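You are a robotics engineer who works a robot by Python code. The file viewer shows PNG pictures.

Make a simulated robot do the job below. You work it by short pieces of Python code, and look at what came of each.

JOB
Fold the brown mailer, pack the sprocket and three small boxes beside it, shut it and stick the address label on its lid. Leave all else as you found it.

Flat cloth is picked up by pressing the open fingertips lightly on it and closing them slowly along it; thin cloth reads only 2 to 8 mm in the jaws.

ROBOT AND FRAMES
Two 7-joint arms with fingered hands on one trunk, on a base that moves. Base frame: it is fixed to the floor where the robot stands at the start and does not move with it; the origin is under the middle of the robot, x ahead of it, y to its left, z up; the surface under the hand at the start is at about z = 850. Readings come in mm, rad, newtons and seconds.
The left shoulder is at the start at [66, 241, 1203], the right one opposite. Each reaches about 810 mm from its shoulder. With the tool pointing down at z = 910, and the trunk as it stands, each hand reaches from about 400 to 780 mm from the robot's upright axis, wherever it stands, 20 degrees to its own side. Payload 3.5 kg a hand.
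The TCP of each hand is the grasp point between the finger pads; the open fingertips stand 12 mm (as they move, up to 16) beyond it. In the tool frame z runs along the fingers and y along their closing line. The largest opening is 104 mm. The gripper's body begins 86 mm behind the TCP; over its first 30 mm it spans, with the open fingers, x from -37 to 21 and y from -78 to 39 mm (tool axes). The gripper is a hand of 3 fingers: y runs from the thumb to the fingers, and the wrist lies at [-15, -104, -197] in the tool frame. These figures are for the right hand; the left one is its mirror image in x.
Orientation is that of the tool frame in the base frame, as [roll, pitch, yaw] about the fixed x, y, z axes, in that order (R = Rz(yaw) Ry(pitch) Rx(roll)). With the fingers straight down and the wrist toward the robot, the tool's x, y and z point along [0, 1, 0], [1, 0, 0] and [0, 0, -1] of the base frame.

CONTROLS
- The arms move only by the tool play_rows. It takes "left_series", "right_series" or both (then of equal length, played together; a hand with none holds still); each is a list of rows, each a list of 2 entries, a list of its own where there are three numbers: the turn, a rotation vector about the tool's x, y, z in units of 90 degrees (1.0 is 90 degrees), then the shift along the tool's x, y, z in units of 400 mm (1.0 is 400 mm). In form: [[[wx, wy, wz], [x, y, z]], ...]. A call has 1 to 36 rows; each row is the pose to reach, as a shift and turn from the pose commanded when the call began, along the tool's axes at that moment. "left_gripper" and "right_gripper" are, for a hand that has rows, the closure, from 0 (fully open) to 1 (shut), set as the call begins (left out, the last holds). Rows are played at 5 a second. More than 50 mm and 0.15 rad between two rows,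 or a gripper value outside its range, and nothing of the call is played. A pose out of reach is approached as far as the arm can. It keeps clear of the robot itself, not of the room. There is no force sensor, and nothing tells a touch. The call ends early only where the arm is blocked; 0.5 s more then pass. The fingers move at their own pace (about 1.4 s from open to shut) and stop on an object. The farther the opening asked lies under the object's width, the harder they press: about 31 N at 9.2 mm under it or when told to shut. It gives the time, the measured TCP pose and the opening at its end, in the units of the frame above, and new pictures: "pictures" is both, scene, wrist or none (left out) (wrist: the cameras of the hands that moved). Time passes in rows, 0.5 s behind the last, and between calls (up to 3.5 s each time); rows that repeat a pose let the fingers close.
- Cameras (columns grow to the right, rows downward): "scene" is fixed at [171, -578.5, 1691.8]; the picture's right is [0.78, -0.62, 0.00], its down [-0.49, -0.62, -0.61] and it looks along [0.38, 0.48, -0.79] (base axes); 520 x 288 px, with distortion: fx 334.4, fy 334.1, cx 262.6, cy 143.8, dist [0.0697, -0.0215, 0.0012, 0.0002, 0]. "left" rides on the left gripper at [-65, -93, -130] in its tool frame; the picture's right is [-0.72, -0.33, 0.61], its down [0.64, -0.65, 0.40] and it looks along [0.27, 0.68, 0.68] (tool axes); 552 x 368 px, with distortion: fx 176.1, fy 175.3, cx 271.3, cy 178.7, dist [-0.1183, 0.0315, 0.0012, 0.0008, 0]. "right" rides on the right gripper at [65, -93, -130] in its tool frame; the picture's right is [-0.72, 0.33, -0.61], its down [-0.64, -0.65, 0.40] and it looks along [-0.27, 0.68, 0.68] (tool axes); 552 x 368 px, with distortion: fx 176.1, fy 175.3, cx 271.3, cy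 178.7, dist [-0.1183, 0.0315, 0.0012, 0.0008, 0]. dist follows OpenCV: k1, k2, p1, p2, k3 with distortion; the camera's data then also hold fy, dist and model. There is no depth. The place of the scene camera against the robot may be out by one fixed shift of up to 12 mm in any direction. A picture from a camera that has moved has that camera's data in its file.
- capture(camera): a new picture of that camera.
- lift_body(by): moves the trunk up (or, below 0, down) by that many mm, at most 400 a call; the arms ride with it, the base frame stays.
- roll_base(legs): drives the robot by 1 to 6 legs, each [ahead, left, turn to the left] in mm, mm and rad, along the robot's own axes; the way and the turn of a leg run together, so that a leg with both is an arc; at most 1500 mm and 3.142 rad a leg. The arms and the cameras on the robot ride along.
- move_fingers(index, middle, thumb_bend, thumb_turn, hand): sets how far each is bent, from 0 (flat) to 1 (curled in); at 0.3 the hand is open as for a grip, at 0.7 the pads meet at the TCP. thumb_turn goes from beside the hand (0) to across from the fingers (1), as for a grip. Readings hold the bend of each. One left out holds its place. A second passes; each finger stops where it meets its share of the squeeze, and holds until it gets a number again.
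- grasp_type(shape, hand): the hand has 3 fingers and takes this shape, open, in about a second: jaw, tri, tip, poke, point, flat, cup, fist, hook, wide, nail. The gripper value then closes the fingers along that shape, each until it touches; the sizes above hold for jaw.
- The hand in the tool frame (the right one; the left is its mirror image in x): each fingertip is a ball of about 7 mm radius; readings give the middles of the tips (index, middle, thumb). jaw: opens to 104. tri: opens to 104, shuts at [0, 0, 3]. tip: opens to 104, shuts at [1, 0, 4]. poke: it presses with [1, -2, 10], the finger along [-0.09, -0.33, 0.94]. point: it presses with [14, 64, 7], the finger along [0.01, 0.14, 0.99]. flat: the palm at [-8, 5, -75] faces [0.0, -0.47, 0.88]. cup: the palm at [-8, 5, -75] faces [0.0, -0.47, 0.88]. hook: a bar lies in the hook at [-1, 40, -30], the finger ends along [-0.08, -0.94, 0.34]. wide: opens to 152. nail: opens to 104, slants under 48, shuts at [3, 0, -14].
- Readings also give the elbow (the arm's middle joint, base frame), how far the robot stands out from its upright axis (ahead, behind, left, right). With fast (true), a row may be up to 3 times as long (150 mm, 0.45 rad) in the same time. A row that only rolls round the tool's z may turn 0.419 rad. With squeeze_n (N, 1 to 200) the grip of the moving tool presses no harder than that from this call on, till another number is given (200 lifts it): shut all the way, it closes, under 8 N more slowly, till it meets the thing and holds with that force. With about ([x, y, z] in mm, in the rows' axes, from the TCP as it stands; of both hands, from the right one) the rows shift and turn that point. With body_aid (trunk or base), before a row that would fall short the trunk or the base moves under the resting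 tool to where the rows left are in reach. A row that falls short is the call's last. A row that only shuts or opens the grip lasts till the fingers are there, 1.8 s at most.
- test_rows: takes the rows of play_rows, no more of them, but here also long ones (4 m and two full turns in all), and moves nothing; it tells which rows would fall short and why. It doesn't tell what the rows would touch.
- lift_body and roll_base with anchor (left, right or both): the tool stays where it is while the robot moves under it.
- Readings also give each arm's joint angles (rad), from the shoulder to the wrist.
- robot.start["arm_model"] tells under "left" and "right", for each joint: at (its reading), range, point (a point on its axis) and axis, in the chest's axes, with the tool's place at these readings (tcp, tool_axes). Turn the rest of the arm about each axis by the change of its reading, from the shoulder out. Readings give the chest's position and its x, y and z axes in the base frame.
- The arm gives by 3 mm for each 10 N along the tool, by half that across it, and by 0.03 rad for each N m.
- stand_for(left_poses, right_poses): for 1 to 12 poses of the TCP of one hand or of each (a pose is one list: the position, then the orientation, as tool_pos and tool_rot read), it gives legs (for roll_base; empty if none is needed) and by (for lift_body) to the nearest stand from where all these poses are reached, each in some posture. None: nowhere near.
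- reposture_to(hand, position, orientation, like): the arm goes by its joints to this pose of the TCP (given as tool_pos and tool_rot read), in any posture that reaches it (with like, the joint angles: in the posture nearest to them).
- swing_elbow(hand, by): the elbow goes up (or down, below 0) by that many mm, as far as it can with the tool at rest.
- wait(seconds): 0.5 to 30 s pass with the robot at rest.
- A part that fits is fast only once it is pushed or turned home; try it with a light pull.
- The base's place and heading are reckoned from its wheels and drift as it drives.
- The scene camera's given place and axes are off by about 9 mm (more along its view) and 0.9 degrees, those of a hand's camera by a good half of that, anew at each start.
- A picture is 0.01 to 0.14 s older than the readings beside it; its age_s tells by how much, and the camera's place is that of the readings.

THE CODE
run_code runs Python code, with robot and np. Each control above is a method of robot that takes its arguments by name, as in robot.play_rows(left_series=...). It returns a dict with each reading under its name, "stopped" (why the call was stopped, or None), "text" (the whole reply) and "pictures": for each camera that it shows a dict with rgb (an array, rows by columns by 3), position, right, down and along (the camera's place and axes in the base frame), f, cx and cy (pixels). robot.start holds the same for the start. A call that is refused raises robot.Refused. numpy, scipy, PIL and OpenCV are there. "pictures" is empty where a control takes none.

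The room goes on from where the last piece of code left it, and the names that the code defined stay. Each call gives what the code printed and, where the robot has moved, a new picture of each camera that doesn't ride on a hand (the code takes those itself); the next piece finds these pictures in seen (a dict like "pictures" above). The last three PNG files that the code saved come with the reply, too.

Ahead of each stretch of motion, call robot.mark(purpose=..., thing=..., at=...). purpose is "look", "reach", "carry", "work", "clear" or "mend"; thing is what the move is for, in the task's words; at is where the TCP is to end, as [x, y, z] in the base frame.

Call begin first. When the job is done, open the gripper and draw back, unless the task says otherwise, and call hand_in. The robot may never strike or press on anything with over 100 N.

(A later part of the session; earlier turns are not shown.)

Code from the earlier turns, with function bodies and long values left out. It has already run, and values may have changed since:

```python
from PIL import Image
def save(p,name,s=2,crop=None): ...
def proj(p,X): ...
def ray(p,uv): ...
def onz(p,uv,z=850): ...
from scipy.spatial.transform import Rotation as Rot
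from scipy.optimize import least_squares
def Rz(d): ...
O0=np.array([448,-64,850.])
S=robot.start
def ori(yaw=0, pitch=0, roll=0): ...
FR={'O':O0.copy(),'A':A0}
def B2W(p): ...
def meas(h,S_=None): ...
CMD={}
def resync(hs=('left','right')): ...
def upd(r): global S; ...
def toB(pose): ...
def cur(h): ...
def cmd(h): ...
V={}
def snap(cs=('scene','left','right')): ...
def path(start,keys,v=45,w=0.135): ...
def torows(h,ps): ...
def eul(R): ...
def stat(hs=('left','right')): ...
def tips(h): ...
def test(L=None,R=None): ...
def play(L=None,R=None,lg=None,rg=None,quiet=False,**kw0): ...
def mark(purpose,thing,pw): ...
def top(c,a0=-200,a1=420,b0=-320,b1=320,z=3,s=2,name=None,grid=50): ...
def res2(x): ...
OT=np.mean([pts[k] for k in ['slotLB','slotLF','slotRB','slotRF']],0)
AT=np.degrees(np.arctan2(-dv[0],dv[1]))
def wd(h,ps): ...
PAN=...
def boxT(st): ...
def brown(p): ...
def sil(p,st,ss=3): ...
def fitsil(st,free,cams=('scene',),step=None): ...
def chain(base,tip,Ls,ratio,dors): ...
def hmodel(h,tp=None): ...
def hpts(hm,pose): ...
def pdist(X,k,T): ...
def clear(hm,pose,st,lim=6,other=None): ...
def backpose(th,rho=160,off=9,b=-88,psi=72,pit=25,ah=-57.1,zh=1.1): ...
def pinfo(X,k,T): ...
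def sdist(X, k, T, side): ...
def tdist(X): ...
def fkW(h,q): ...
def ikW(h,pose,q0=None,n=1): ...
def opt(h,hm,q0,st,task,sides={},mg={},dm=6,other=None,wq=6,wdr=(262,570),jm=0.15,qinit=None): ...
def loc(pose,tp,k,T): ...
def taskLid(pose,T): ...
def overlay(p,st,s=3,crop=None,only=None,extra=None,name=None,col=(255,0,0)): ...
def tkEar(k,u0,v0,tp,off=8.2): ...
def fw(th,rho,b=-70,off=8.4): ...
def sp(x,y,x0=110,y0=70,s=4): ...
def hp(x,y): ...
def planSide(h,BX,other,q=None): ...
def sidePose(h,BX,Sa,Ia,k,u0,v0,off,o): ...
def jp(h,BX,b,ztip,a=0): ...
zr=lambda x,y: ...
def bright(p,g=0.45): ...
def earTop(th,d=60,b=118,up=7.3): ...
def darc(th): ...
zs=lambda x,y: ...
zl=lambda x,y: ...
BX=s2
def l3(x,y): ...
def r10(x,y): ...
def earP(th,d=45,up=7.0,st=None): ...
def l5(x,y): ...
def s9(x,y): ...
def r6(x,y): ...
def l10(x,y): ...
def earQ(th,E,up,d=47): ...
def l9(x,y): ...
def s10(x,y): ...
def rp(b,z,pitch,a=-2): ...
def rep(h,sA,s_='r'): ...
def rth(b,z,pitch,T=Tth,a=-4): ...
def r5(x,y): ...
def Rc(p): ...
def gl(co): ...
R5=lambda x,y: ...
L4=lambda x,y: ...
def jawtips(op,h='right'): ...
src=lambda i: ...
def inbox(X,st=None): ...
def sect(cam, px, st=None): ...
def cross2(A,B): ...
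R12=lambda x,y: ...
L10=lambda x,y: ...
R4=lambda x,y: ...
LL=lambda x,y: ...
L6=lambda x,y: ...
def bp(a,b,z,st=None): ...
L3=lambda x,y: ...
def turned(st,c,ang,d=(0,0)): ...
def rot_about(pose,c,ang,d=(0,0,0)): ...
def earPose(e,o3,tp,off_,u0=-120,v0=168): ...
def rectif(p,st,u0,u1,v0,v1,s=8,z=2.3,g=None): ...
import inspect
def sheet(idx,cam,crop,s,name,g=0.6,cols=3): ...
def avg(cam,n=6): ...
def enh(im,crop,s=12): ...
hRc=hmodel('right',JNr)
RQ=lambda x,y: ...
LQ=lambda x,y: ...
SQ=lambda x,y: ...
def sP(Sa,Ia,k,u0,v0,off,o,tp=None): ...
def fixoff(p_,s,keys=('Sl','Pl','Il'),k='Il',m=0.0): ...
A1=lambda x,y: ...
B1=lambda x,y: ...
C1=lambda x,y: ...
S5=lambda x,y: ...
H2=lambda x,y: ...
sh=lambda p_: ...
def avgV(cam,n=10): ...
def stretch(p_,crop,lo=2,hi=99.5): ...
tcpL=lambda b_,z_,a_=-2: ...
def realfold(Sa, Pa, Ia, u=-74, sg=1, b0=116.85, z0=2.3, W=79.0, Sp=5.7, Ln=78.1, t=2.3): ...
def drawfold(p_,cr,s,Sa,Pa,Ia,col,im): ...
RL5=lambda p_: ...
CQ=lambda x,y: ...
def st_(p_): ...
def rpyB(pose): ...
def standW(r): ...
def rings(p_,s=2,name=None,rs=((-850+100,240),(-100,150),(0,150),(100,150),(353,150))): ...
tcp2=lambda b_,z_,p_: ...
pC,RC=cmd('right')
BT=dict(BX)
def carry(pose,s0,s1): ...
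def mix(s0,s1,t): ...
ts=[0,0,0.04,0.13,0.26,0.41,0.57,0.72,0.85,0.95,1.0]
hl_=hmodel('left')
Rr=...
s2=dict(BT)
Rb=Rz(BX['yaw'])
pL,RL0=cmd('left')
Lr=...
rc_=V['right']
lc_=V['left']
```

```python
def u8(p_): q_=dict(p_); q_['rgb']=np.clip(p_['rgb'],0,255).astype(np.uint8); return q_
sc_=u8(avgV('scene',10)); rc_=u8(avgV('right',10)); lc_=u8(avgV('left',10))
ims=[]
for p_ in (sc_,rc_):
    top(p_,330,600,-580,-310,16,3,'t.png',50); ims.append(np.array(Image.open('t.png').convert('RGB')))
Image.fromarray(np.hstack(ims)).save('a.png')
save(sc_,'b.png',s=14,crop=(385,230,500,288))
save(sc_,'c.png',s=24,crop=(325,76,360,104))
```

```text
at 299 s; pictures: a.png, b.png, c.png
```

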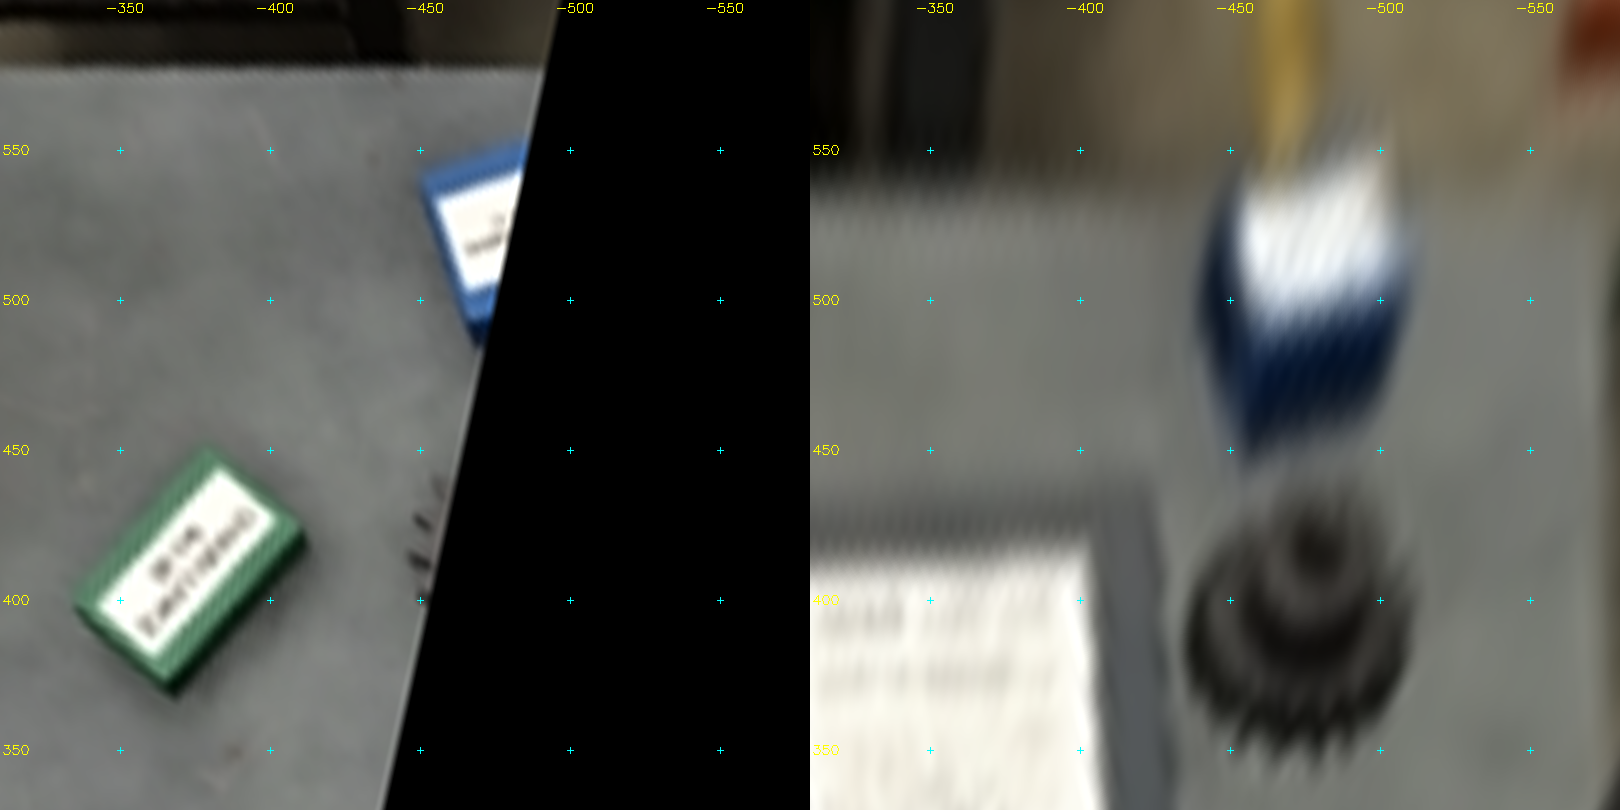

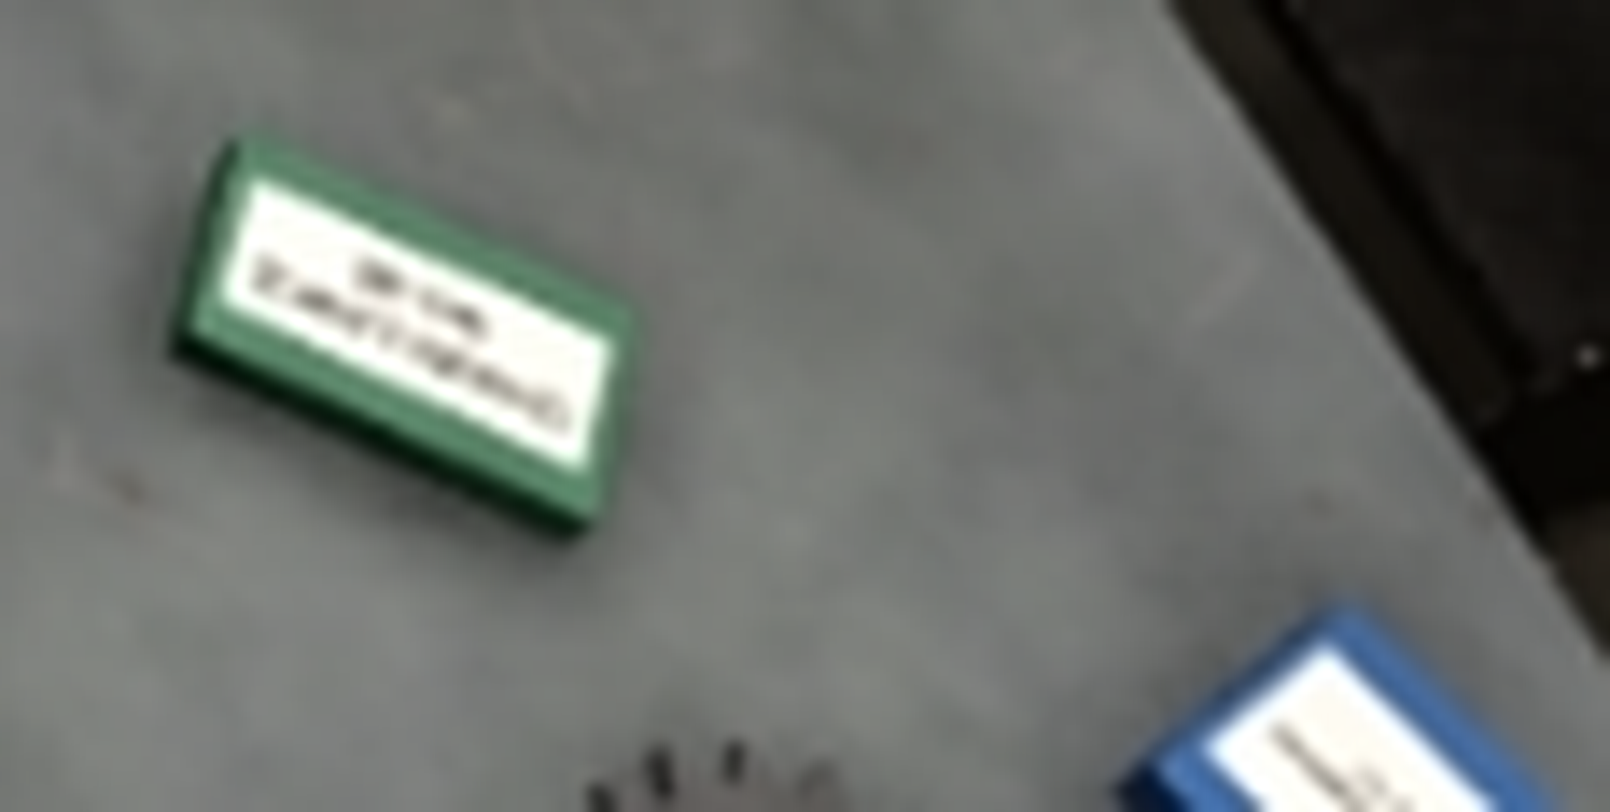

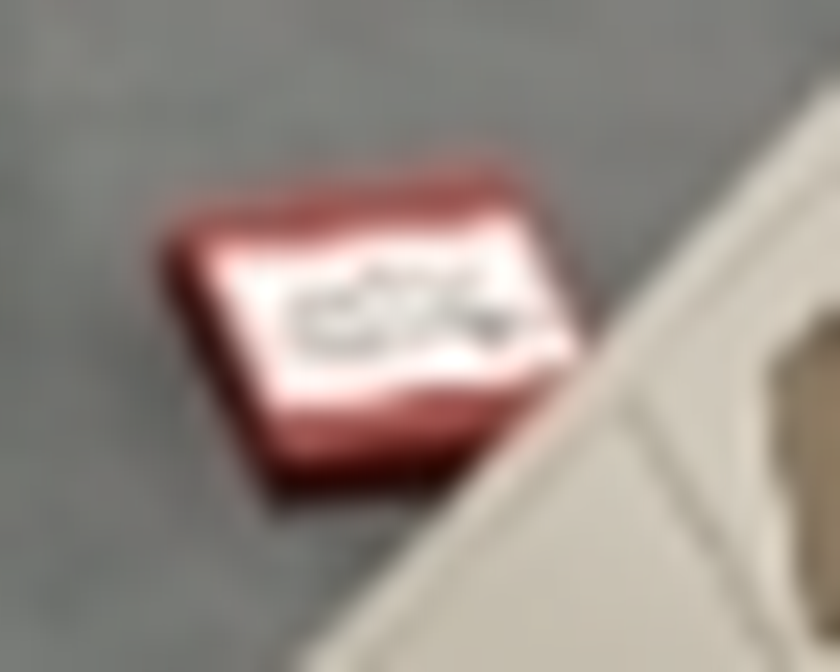

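```python
print('drift so far',(FR['O']-OT).round(1),round(FR['A']-AT,2),O0)
qq=np.array(S['right_joint angles']); qq[3]=0.035; pts=fkW('right',qq)[1]; print('max wd',np.linalg.norm(pts[5]-pts[1]))
def stand(): 
    x,y,h=S['robot x, y, heading']; return np.r_[B2W([x,y,850])[:2],np.degrees(h)-FR['A']]
def legto(s0,s1):
    d=Rz(-s0[2])[:2,:2]@(np.array(s1[:2])-s0[:2]); tu=np.radians(s1[2]-s0[2])
    if abs(tu)>1e-4: d=np.linalg.solve(np.array([[np.sin(tu),-(1-np.cos(tu))],[1-np.cos(tu),np.sin(tu)]])/tu,d)
    return [float(d[0]),float(d[1]),float(tu)]
def along(s0,leg,t):
    tu=leg[2]*t; d=np.array(leg[:2])*t
    if abs(tu)>1e-6: d=np.array([[np.sin(tu),-(1-np.cos(tu))],[1-np.cos(tu),np.sin(tu)]])@d/tu
    return np.r_[s0[:2]+Rz(s0[2])[:2,:2]@d,s0[2]+np.degrees(tu)]
def ride(pose,s0,s1):
    R_=Rz(s1[2]-s0[2]); return (R_@(pose[0]-[*s0[:2],0])+[*s1[:2],0],R_@pose[1])
s0=stand(); sL=np.array([-385,90,-37.]); leg=legto(s0,sL); print(s0,leg)
J80=jawtips(84,'left'); hL80=hmodel('left',J80)
pL,RL0=cmd('left')
keys=[(np.array([-165,70,140.]),ori(-40,3,0),42),(np.array([-150,180,135.]),ori(-22,5,0),45),(np.array([-115,300,135.]),ori(5,4,0),48),(np.array([-125,440,140.]),ori(34,3,0),48)]
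LP=path((pL,RL0),keys); print(len(LP),wd('left',LP),[clear(hL80,p_,BX,lim=25) for p_ in LP]); test(L=LP)
for t in np.linspace(0,1,6):
    s1=along(s0,leg,t); pl1=ride(LP[-1],s0,s1); pr1=ride(cur('right'),s0,s1); print(s1.round(),pl1[0].round(),clear(hL80,pl1,BX,lim=60),pr1[0].round())
for px in ((180,215),(500,165),(278,455),(275,505)): print(onz(sc_,(325+px[0]/24-0.5,76+px[1]/24-0.5),12 if px[1]<500 else 0).round(1))
```

```text
drift so far [3.5 1.2 0. ] 0.48 [448. -64. 850.]
max wd 580.9318032885469
[-567.49907285    9.86450861   -0.83387495] [149.12593976218076, 137.24007635486046, -0.6312179598046321]
14 [332, 301, 270, 256, 246, 240, 244, 249, 258, 269, 272, 279, 289, 302] [{}, {}, {}, {}, {'mid-Dl': 12}, {}, {}, {}, {}, {}, {}, {}, {}, {}]
14 rows: every row is in reach
left fingertips at the last pose, as now bent (base frame): [[542.0, 388.0, 989.0], [539.0, 405.0, 988.0], [481.0, 383.0, 985.0]]
[-567.   10.   -1.] [-125.  440.  140.] {} [-104. -386.  154.]
[-536.   35.   -8.] [-43. 406. 140.] {} [-126. -416.  154.]
[-501.   56.  -15.] [ 35. 362. 140.] {} [-151. -443.  154.]
[-464.   72.  -23.] [106. 308. 140.] {} [-180. -467.  154.]
[-425.   83.  -30.] [170. 246. 140.] {} [-211. -487.  154.]
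[-385.   90.  -37.] [226. 176. 140.] {} [-245. -503.  154.]
[[440.2 262.1  12. ]]
[[492.  261.2  12. ]]
[[435.6 209.2  12. ]]
[[438.  210.5   0. ]]
at 299 s; pictures: scene
```

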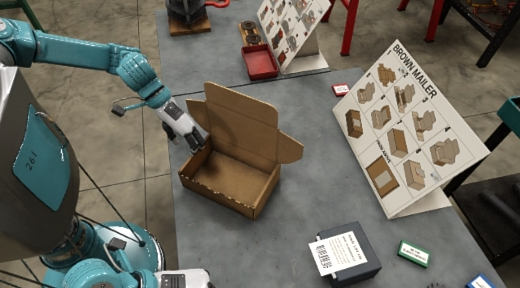

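```python
keys[-1]=(np.array([-125,462,140.]),ori(34,3,0),48)
LP=path((pL,RL0),keys)
red0=np.array([464,235,12.])
mark('reach','red small box',red0)
play(L=LP)
r=upd(robot.roll_base(legs=[leg])); print(r['stopped'],stand(),S['clock'])
def rebase():
    for h in ('left','right'): CMD[h]=meas(h)
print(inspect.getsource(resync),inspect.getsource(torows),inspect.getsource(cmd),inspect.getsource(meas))
print([ (h,np.round(cur(h)[0],1),eul(cur(h)[1])) for h in ('left','right')])
snap(); save(bright(V['left'],0.9),'a.png',2); save(V['scene'],'b.png',2)
```

```text
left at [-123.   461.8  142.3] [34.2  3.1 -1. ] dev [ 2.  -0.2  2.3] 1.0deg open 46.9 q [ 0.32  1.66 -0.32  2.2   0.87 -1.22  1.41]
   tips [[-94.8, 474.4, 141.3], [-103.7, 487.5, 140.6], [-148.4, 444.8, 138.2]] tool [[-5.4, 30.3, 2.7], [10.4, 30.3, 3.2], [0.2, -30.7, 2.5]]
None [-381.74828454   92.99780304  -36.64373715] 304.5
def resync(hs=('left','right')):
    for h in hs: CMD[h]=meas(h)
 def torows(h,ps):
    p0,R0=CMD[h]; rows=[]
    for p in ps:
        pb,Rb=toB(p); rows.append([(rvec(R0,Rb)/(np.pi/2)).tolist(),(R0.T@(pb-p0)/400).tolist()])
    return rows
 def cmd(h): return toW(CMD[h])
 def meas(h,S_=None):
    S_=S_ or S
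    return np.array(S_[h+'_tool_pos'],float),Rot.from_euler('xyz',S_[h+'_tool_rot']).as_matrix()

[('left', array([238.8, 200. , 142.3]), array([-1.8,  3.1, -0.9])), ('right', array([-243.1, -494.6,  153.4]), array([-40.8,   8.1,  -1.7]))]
at 304 s; pictures: scene, a.png, b.png
```

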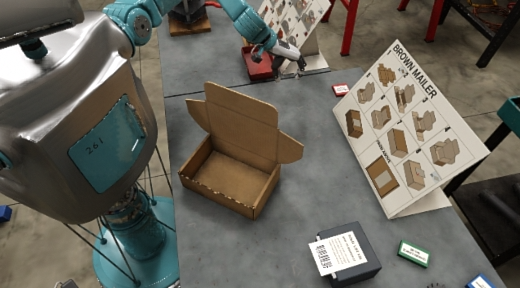

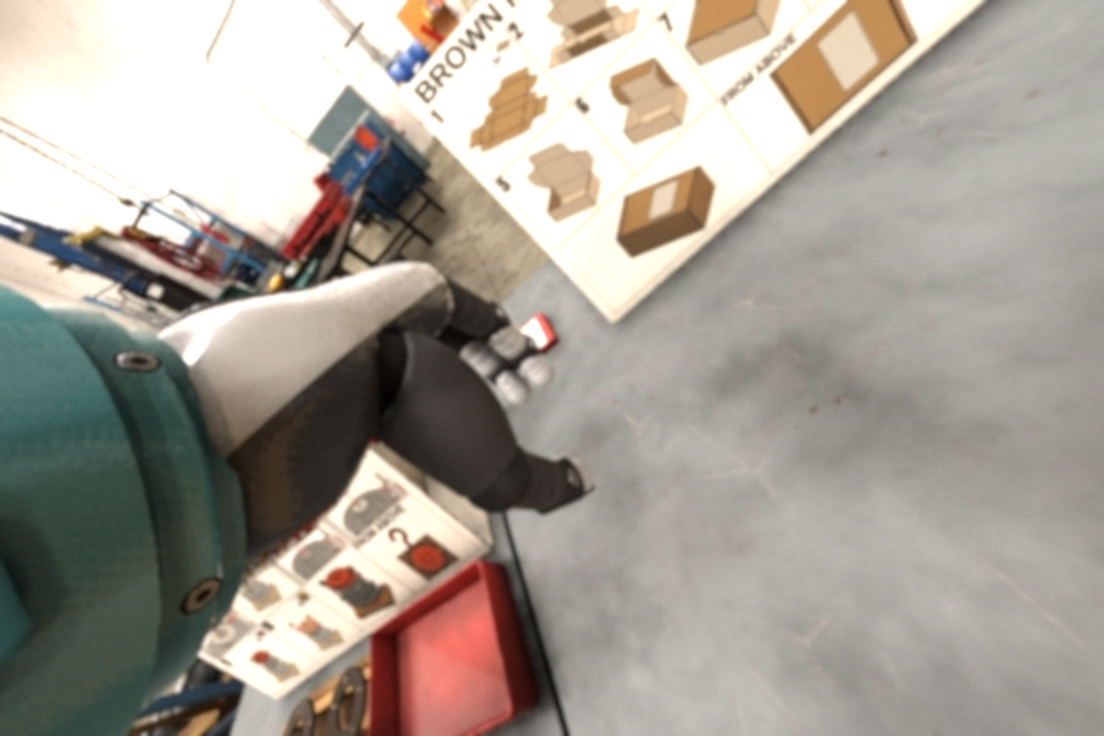

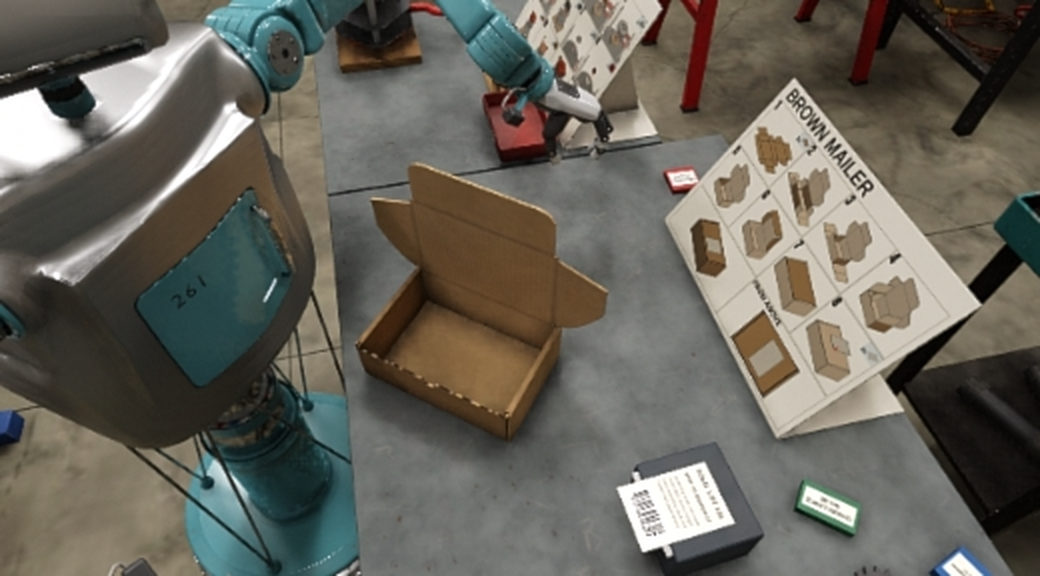

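```python
sN=stand()
def ridecmd(s0,s1):
    for h in ('left','right'): CMD[h]=toB(ride(cmd(h),s0,s1))
ridecmd(s0,sN); stat()
sc_=u8(avgV('scene',6)); lc_=u8(avgV('left',6)); rc_=u8(avgV('right',6))
ims=[]
for p_ in (sc_,lc_):
    top(p_,120,540,60,480,0,2,'t.png',50); ims.append(np.array(Image.open('t.png').convert('RGB')))
Image.fromarray(np.hstack(ims)).save('a.png')
overlay(bright(rc_,0.8),BX,2,name='b.png'); overlay(sc_,BX,6,(170,70,315,230),name='c.png');
```

```text
left at [238.8 200.  142.3] [-1.8  3.1 -0.9] dev [-2.8 -0.7  2.3] 0.9deg open 46.9 q [ 0.32  1.65 -0.32  2.21  0.86 -1.22  1.41]
   tips [[269.0, 193.7, 141.3], [269.6, 209.5, 140.6], [208.3, 201.1, 138.2]] tool [[-5.4, 30.3, 2.7], [10.4, 30.3, 3.2], [0.2, -30.7, 2.5]]
right at [-243.1 -494.6  153.4] [-40.8   8.1  -1.7] dev [-5.4  3.2  3.4] 1.7deg open 0.0 q [ 0.28  1.51 -0.19  2.24  0.89 -1.04  0.91]
   tips [[-240.5, -489.0, 150.4], [-247.6, -504.1, 150.5], [-241.0, -498.5, 154.9]] tool [[6.0, -2.1, 2.6], [-10.0, 2.3, 3.6], [-1.6, 4.3, -0.9]]
at 304 s; pictures: a.png, b.png, c.png
```

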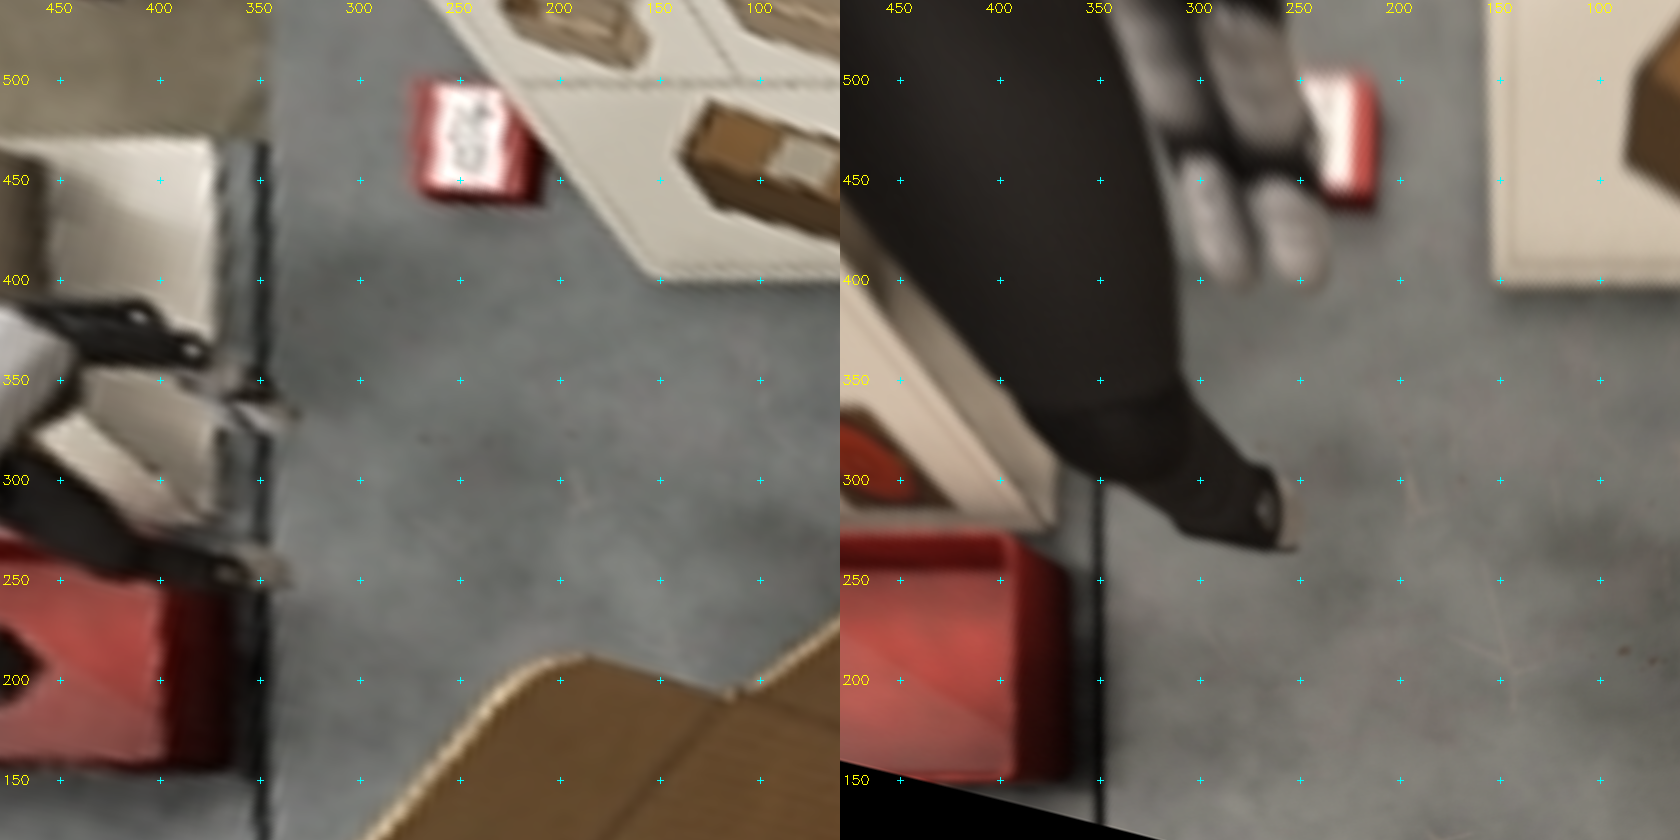

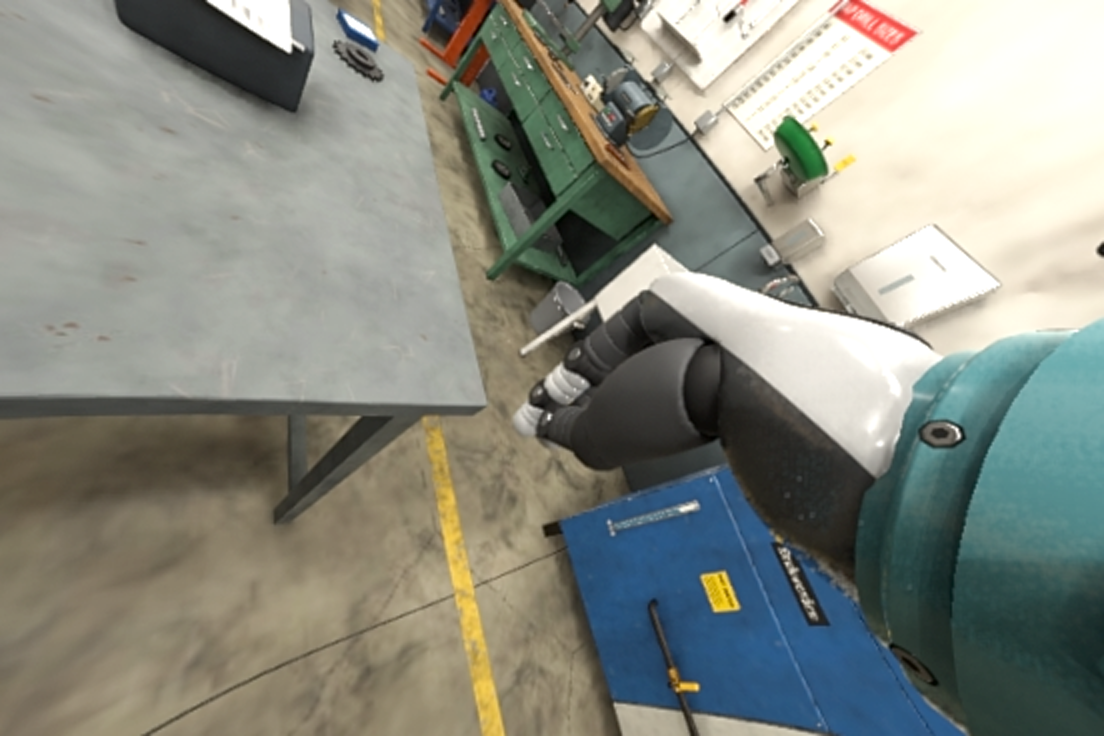

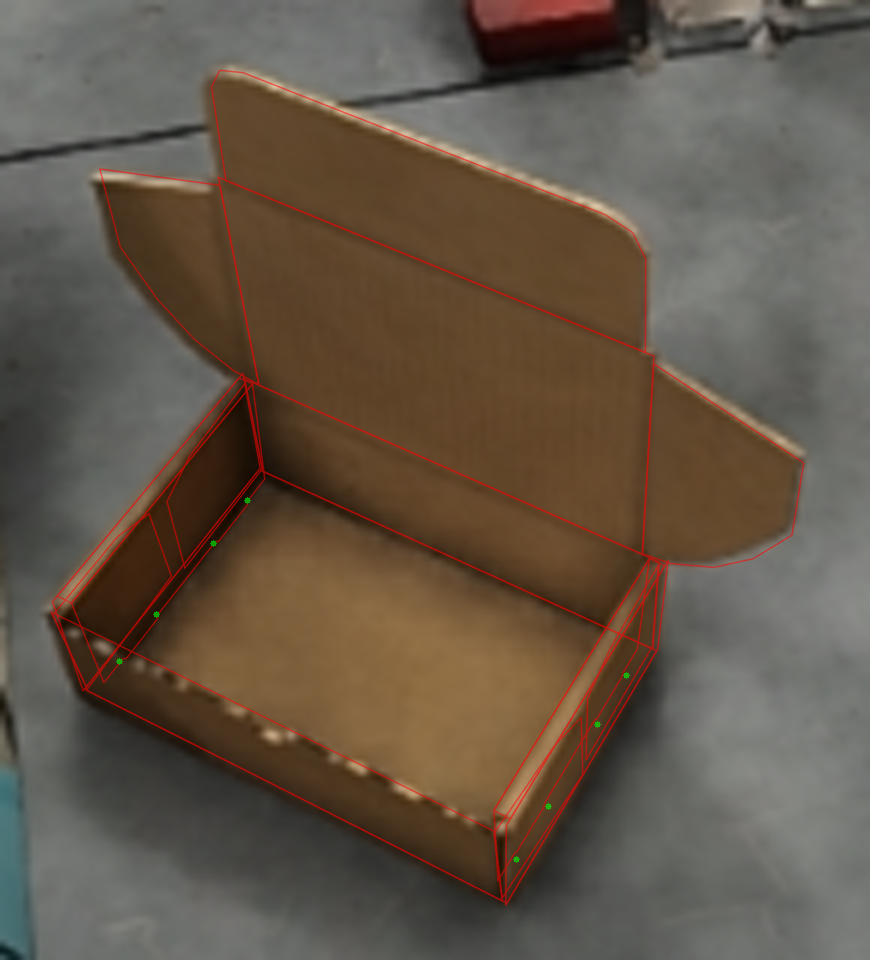

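```python
def setdev(h,d):
    p_,R_=cur(h); CMD[h]=toB((p_-np.array(d,float),cmd(h)[1]))
setdev('left',[1.5,-1.3,2.3]); setdev('right',[-0.3,-1.7,4.3])
Rg=ori(-2,0,0); DL=np.array([0,0,2.])
LP=path(cmd('left'),[(np.array([400,230,95.]),Rg,48),(np.array([452,236,58.]),Rg,35)])
test(L=LP+[(np.array([464,236,12.]),Rg)])
mark('reach','red small box',[464,236,12])
play(L=LP,lg=0.17)
snap(); lc_=u8(avgV('left',6))
overlay(lc_,None,6,(220,150,360,290),name='a.png',extra=tips('left')); top(lc_,400,530,170,300,11,6,'b.png',10)
```

```text
7 rows: every row is in reach
left fingertips at the last pose, as now bent (base frame): [[991.0, -56.0, 861.0], [998.0, -40.0, 859.0], [938.0, -24.0, 860.0]]
left at [454.5 237.   60.8] [-1.7  0.1 -0.8] dev [2.5 1.  2.8] 0.8deg open 83.7 q [ 0.97  0.91 -0.45  0.92  0.71 -1.07  0.38]
   tips [[504.3, 228.6, 56.7], [504.3, 246.2, 56.6], [403.9, 238.1, 57.9]] tool [[-6.8, 50.1, 4.3], [10.8, 49.5, 4.1], [-0.4, -50.6, 2.8]]
at 307 s; pictures: scene, a.png, b.png
```

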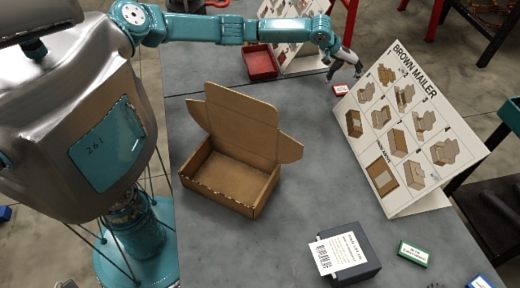

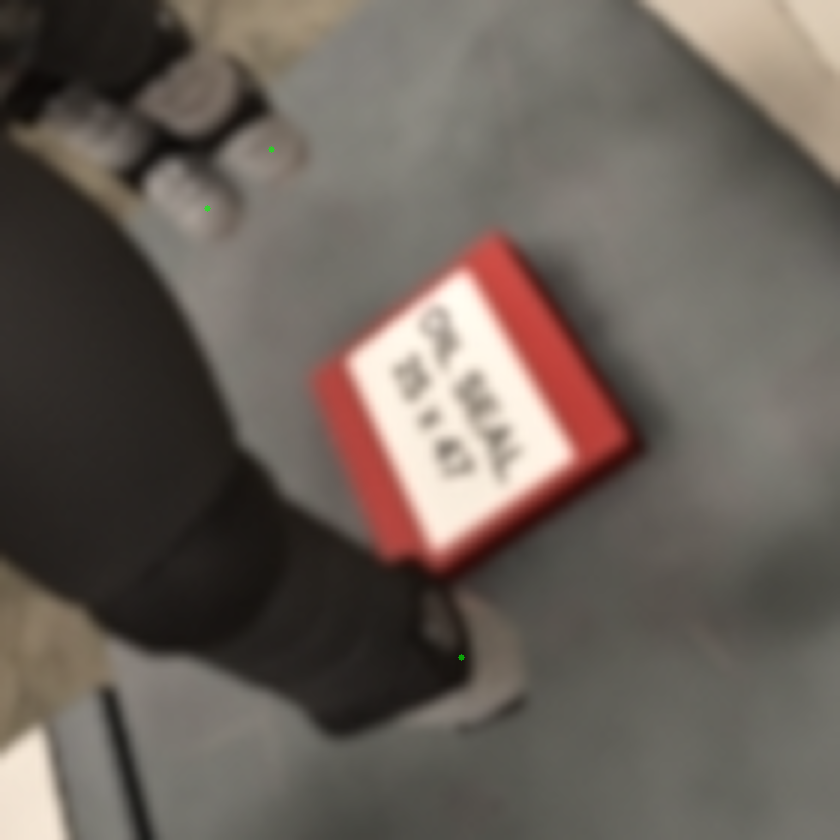

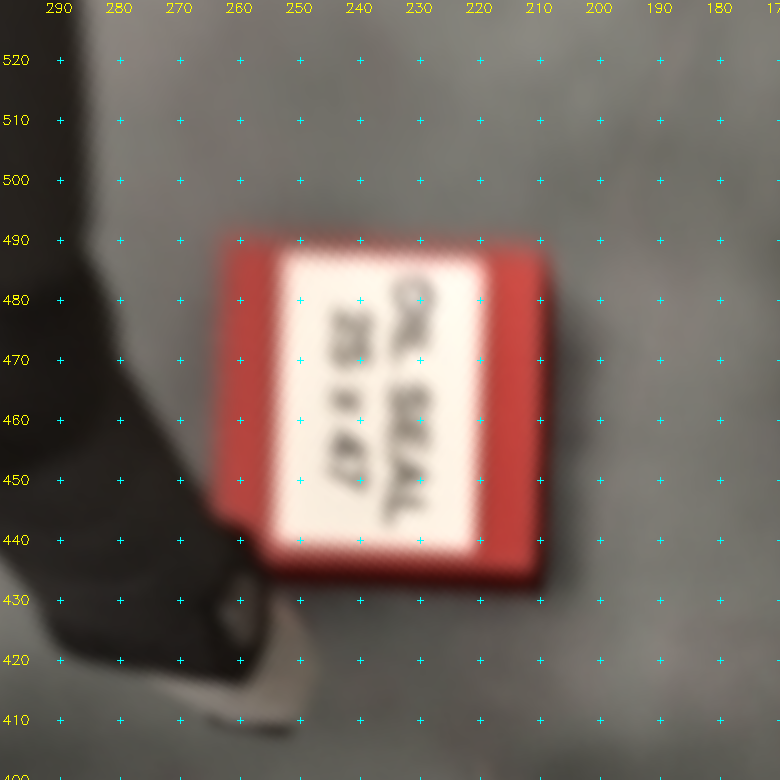

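```python
Rg=ori(-2.7,0,0.5); DL=np.array([2.5,1,3.0]); g=np.array([463,235.5,12.0])
play(L=[(g-DL+[0,0,22],Rg),(g-DL+[0,0,6],Rg),(g-DL,Rg)])
play(L=[(g-DL,Rg)]*2,lg=0.62,squeeze_n=14)
mark('carry','red small box',[244,200,150])
play(L=[(g-DL+[0,0,10],Rg),(g-DL+[-6,0,35],Rg)])
snap(); overlay(u8(avgV('left',3)),None,6,(220,150,360,290),name='a.png',extra=tips('left'));
```

```text
left at [461.9 233.5  12. ] [-2.7  0.3 -0.2] dev [ 1.4 -1.   3. ] 0.8deg open 83.6 q [ 0.99  0.82 -0.46  0.72  0.7  -0.91  0.29]
   tips [[511.6, 224.3, 8.0], [511.9, 241.9, 8.1], [411.3, 235.5, 9.0]] tool [[-6.8, 50.1, 4.3], [10.8, 49.5, 4.1], [-0.4, -50.6, 2.8]]
left at [461.9 233.3  12.2] [-2.6  0.3 -0.2] dev [ 1.4 -1.2  3.2] 0.8deg open 48.8 q [ 0.99  0.82 -0.46  0.72  0.7  -0.92  0.3 ]
   tips [[492.2, 226.1, 8.6], [494.5, 242.4, 8.3], [429.1, 234.6, 8.9]] tool [[-5.8, 30.6, 3.8], [10.6, 32.2, 4.0], [-0.1, -32.8, 3.1]]
left at [455.2 235.6  45.5] [-2.6  0.1 -0.2] dev [0.7 1.1 1.5] 0.8deg open 47.4 q [ 0.96  0.89 -0.44  0.88  0.7  -1.03  0.36]
   tips [[485.2, 227.6, 42.1], [486.3, 244.6, 41.3], [422.4, 236.9, 42.3]] tool [[-6.6, 30.3, 3.5], [10.5, 30.7, 4.2], [-0.1, -32.8, 3.1]]
at 310 s; pictures: scene, a.png
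```

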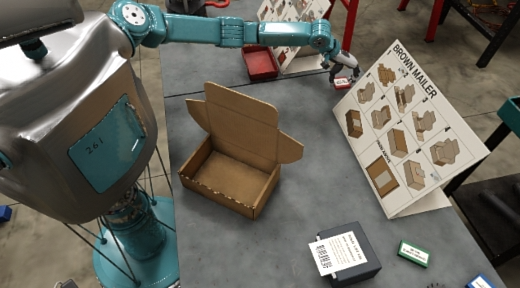

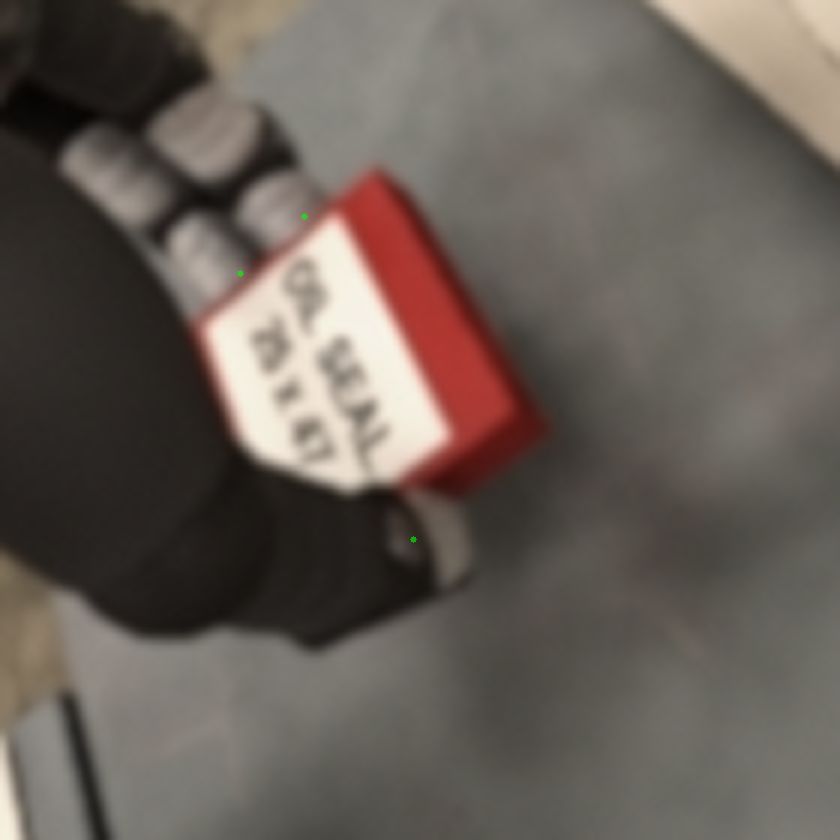

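```python
lc_=u8(avgV('left',6)); sc_=u8(avgV('scene',6))
Q=lambda x,y:(220+x/6-0.5,150+y/6-0.5)
pts3=np.array([[27.5,-27.3,5.5],[-27.5,-27.3,5.5],[-27.5,-27.3,-5.5],[24.5,-17,5.5],[-24.5,-17,5.5],[24.5,17,5.5]])
px=np.array([Q(378,168),Q(517,406),Q(552,432),Q(340,214),Q(453,438),Q(201,325)])
def f(x): return (proj(lc_,pts3@Rot.from_rotvec(x[3:]).as_matrix().T+x[:3])-px).ravel()
so=least_squares(f,np.r_[455,236,42,0,0,0]); print(so.x[:3].round(1),np.degrees(so.x[3:]).round(1),so.fun.round(1))
Ri=Rot.from_rotvec(so.x[3:]).as_matrix(); print('tips in box',((tips('left')-so.x[:3])@Ri).round(1))
overlay(sc_,None,16,(320,45,375,100),name='a.png',extra=tips('left'));
```

```text
[456.  239.7  38. ] [ 2.2  2.1 -2.1] [ 0.1 -0.2  0.2  0.6 -0.2 -0.   0.  -0.  -0.1 -0.6 -0.   0.3]
tips in box [[ 29.4 -10.9   5.7]
 [ 30.    6.2   4.3]
 [-33.6  -3.8   3.3]]
at 310 s; pictures: a.png
```

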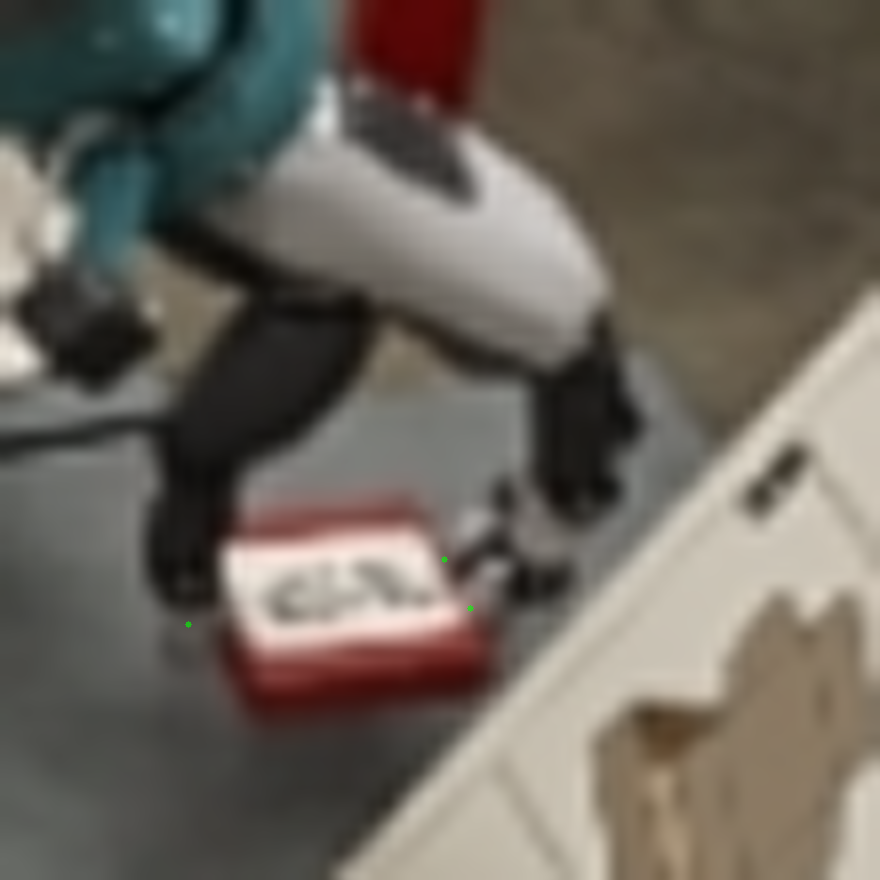

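```python
s0=stand(); sR=np.array([-362,-375,57.])
def armpts(h,pose,q0=None):
    q=ikW(h,pose,q0)[1]; _,pts=fkW(h,q); X=np.vstack([np.linspace(pts[1],pts[3],6),np.linspace(pts[3],pts[5],7)]); return X
def boxd(X,rr,st=None):
    T=boxT(st or BX); d={k:(pdist(X,k,T)-rr).min() for k in PAN}; k=min(d,key=d.get); return k,round(float(d[k]))
def cuboid(X,lo,hi): return np.linalg.norm(np.maximum(np.maximum(np.array(lo)-X,X-np.array(hi)),0),axis=1)
DISP=((165,-392,0),(322,-256,70))
pc_=(np.array([215,165,175.]),ori(-8,0,0)); hl_=hmodel('left'); hr_=hmodel('right')
XL=np.vstack([hpts(hl_,pc_),armpts('left',pc_)]); rL=np.r_[hl_[2],[50]*13]; XR=np.vstack([hpts(hr_,cur('right')),armpts('right',cur('right'))]); rR=np.r_[hr_[2],[50]*13]
def sweep(s0,stands,XL,XR):
    legs=[]; s=np.array(s0)
    for s1 in stands:
        lg_=legto(s,s1); legs.append(lg_)
        for t in np.linspace(0,1,7)[1:]:
            sx=along(s,lg_,t); mv=lambda X:(X-[*s0[:2],0])@Rz(sx[2]-s0[2]).T+[*sx[:2],0]
            print(sx.round(),'L',boxd(mv(XL),rL),mv(XL)[12].round(),'R',boxd(mv(XR),rR),'disp',round((cuboid(mv(XR),*DISP)-rR).min()),mv(XR)[12].round(),'leg',round(np.hypot(sx[0]+143,sx[1]+540)-240))
        s=np.array(s1)
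    return legs
legs=sweep(s0,[np.array([-405,-40,12.]),sR],XL,XR); print(np.round(legs,2))
```

```text
[-393.   73.  -29.] L ('T', 125) [218. 222. 172.] R ('F', 345) disp 341 [-172. -483.  150.] leg 422
[-402.   52.  -20.] L ('T', 146) [182. 285. 172.] R ('F', 310) disp 274 [-104. -468.  150.] leg 406
[-408.   29.  -12.] L ('T', 172) [137. 342. 172.] R ('F', 264) disp 211 [ -40. -443.  150.] leg 388
[-410.    6.   -4.] L ('Dl', 193) [ 85. 393. 172.] R ('F', 221) disp 152 [  21. -410.  150.] leg 368
[-409.  -17.    4.] L ('Dl', 209) [ 27. 436. 172.] R ('Sr', 185) disp 105 [  76. -368.  150.] leg 347
[-405.  -40.   12.] L ('Dl', 229) [-38. 470. 172.] R ('Sr', 159) disp 80 [ 125. -319.  150.] leg 324
[-416.  -97.   20.] L ('Dl', 226) [-119.  457.  172.] R ('Sr', 160) disp 74 [ 145. -304.  150.] leg 281
[-420. -154.   27.] L ('Dl', 232) [-197.  434.  172.] R ('Dr', 144) disp 73 [ 164. -286.  150.] leg 235
[-417. -212.   34.] L ('Dl', 248) [-272.  400.  172.] R ('Dr', 123) disp 73 [ 180. -267.  150.] leg 187
[-406. -268.   42.] L ('Dl', 272) [-342.  357.  172.] R ('Dr', 101) disp 74 [ 193. -245.  150.] leg 138
[-387. -323.   49.] L ('Dl', 301) [-406.  305.  172.] R ('Dr', 79) disp 78 [ 203. -222.  150.] leg 87
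[-362. -375.   57.] L ('Dl', 334) [-463.  245.  172.] R ('Dr', 57) disp 89 [ 210. -198.  150.] leg 34
[[   5.59 -139.22    0.85]
 [-158.35 -308.3     0.79]]
at 310 s; pictures: none, as the robot has not moved
```

```python
pc_=(np.array([205,95,175.]),ori(-22,0,0))
prR=(np.array([325,-400,140.]),ori(32,0,0)); pr0=ride(prR,sR,s0)
hR84=hmodel('right',jawtips(76,'right'))
XL=np.vstack([hpts(hl_,pc_),armpts('left',pc_)]); XR=np.vstack([hpts(hR84,pr0),armpts('right',pr0)])
legs=sweep(s0,[np.array([-405,-40,12.]),sR],XL,XR)
LP=path(cmd('left'),[(np.array([380,225,120.]),ori(-6,0,0),40),(np.array([290,170,165.]),ori(-14,0,0),48),pc_],v=45); RP=path(cmd('right'),[pr0],v=35)
print(pr0[0],eul(pr0[1]),len(LP),len(RP)); test(L=LP,R=RP)
```

```text
[-393.   73.  -29.] L ('T', 83) [215. 144. 171.] R ('F', 389) disp 555 [-333. -646.  135.] leg 422
[-402.   52.  -20.] L ('T', 104) [190. 208. 172.] R ('F', 380) disp 478 [-241. -652.  136.] leg 406
[-408.   29.  -12.] L ('T', 127) [157. 267. 172.] R ('F', 370) disp 400 [-149. -645.  136.] leg 388
[-410.    6.   -4.] L ('T', 156) [115. 321. 171.] R ('F', 360) disp 322 [ -59. -625.  135.] leg 368
[-409.  -17.    4.] L ('Dl', 173) [ 66. 369. 172.] R ('F', 349) disp 245 [  27. -592.  136.] leg 347
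[-405.  -40.   12.] L ('Dl', 191) [ 11. 409. 172.] R ('F', 313) disp 171 [ 108. -548.  136.] leg 324
[-416.  -97.   20.] L ('Dl', 186) [-62. 403. 172.] R ('F', 311) disp 149 [ 159. -533.  136.] leg 281
[-420. -154.   27.] L ('Dl', 191) [-135.  387.  171.] R ('Sr', 309) disp 129 [ 207. -512.  135.] leg 235
[-417. -212.   34.] L ('Dl', 207) [-204.  362.  171.] R ('Sr', 307) disp 106 [ 252. -484.  135.] leg 187
[-406. -268.   42.] L ('Dl', 231) [-270.  329.  172.] R ('Sr', 306) disp 81 [ 293. -451.  136.] leg 138
[-387. -323.   49.] L ('Dl', 260) [-331.  287.  172.] R ('Dr', 289) disp 62 [ 329. -413.  136.] leg 87
[-362. -375.   57.] L ('Dl', 293) [-385.  237.  172.] R ('Dr', 268) disp 67 [ 360. -371.  136.] leg 34
[-450.08349054 -590.90409157  140.        ] [-61.6  -0.    0. ] 9 7
9 rows: every row is in reach
left fingertips at the last pose, as now bent (base frame): [[690.0, -86.0, 1024.0], [703.0, -75.0, 1024.0], [650.0, -37.0, 1025.0]]
right fingertips at the last pose, as now bent (base frame): [[-200.0, -424.0, 999.0], [-215.0, -429.0, 998.0], [-206.0, -430.0, 1002.0]]
at 310 s; pictures: scene
```

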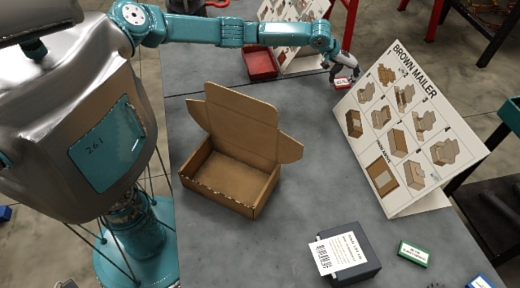

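```python
ax=np.r_[s0[:2],0]
for px in ((314,262),(312,290),(300,325),(270,368),(200,425),(140,447),(100,440),(311,292),(345,390)):
    d=ray(sc_,(px[0]/2,px[1]/2))[0]; o=sc_['position']; t=((ax[:2]-o[:2])@d[:2])/(d[:2]@d[:2]); X=o+t*d
    print(px,'closest to axis',X.round(),'r',np.hypot(*(X[:2]-ax[:2])).round(),' at z=0:',onz(sc_,(px[0]/2,px[1]/2),0).round(),' z=60:',onz(sc_,(px[0]/2,px[1]/2),60).round())
rings(sc_,2,'a.png',rs=((-750,240),(-50,170),(0,170),(50,170),(100,170)))
```

```text
(314, 262) closest to axis [-185.  134.   66.] r 201.0  at z=0: [[-198.  194.    0.]]  z=60: [[-186.  139.   60.]]
(312, 290) closest to axis [-203.  135.    1.] r 183.0  at z=0: [[-204.  135.    0.]]  z=60: [[-192.   85.   60.]]
(300, 325) closest to axis [-243.  133.  -82.] r 145.0  at z=0: [[-224.   71.    0.]]  z=60: [[-211.   25.   60.]]
(270, 368) closest to axis [-315.  120. -170.] r 71.0  at z=0: [[-269.    4.    0.]]  z=60: [[-253.  -37.   60.]]
(200, 425) closest to axis [-439.   57. -206.] r 68.0  at z=0: [[-361.  -66.    0.]]  z=60: [[-338. -102.   60.]]
(140, 447) closest to axis [-498.   -0. -138.] r 149.0  at z=0: [[-434.  -80.    0.]]  z=60: [[-406. -115.   60.]]
(100, 440) closest to axis [-515.  -22.  -57.] r 176.0  at z=0: [[-485.  -57.    0.]]  z=60: [[-454.  -94.   60.]]
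(311, 292) closest to axis [-206.  135.   -4.] r 180.0  at z=0: [[-205.  132.   -0.]]  z=60: [[-193.   82.   60.]]
(345, 390) closest to axis [-215.  135. -319.] r 171.0  at z=0: [[-167.  -59.    0.]]  z=60: [[-158.  -95.   60.]]
at 310 s; pictures: a.png
```

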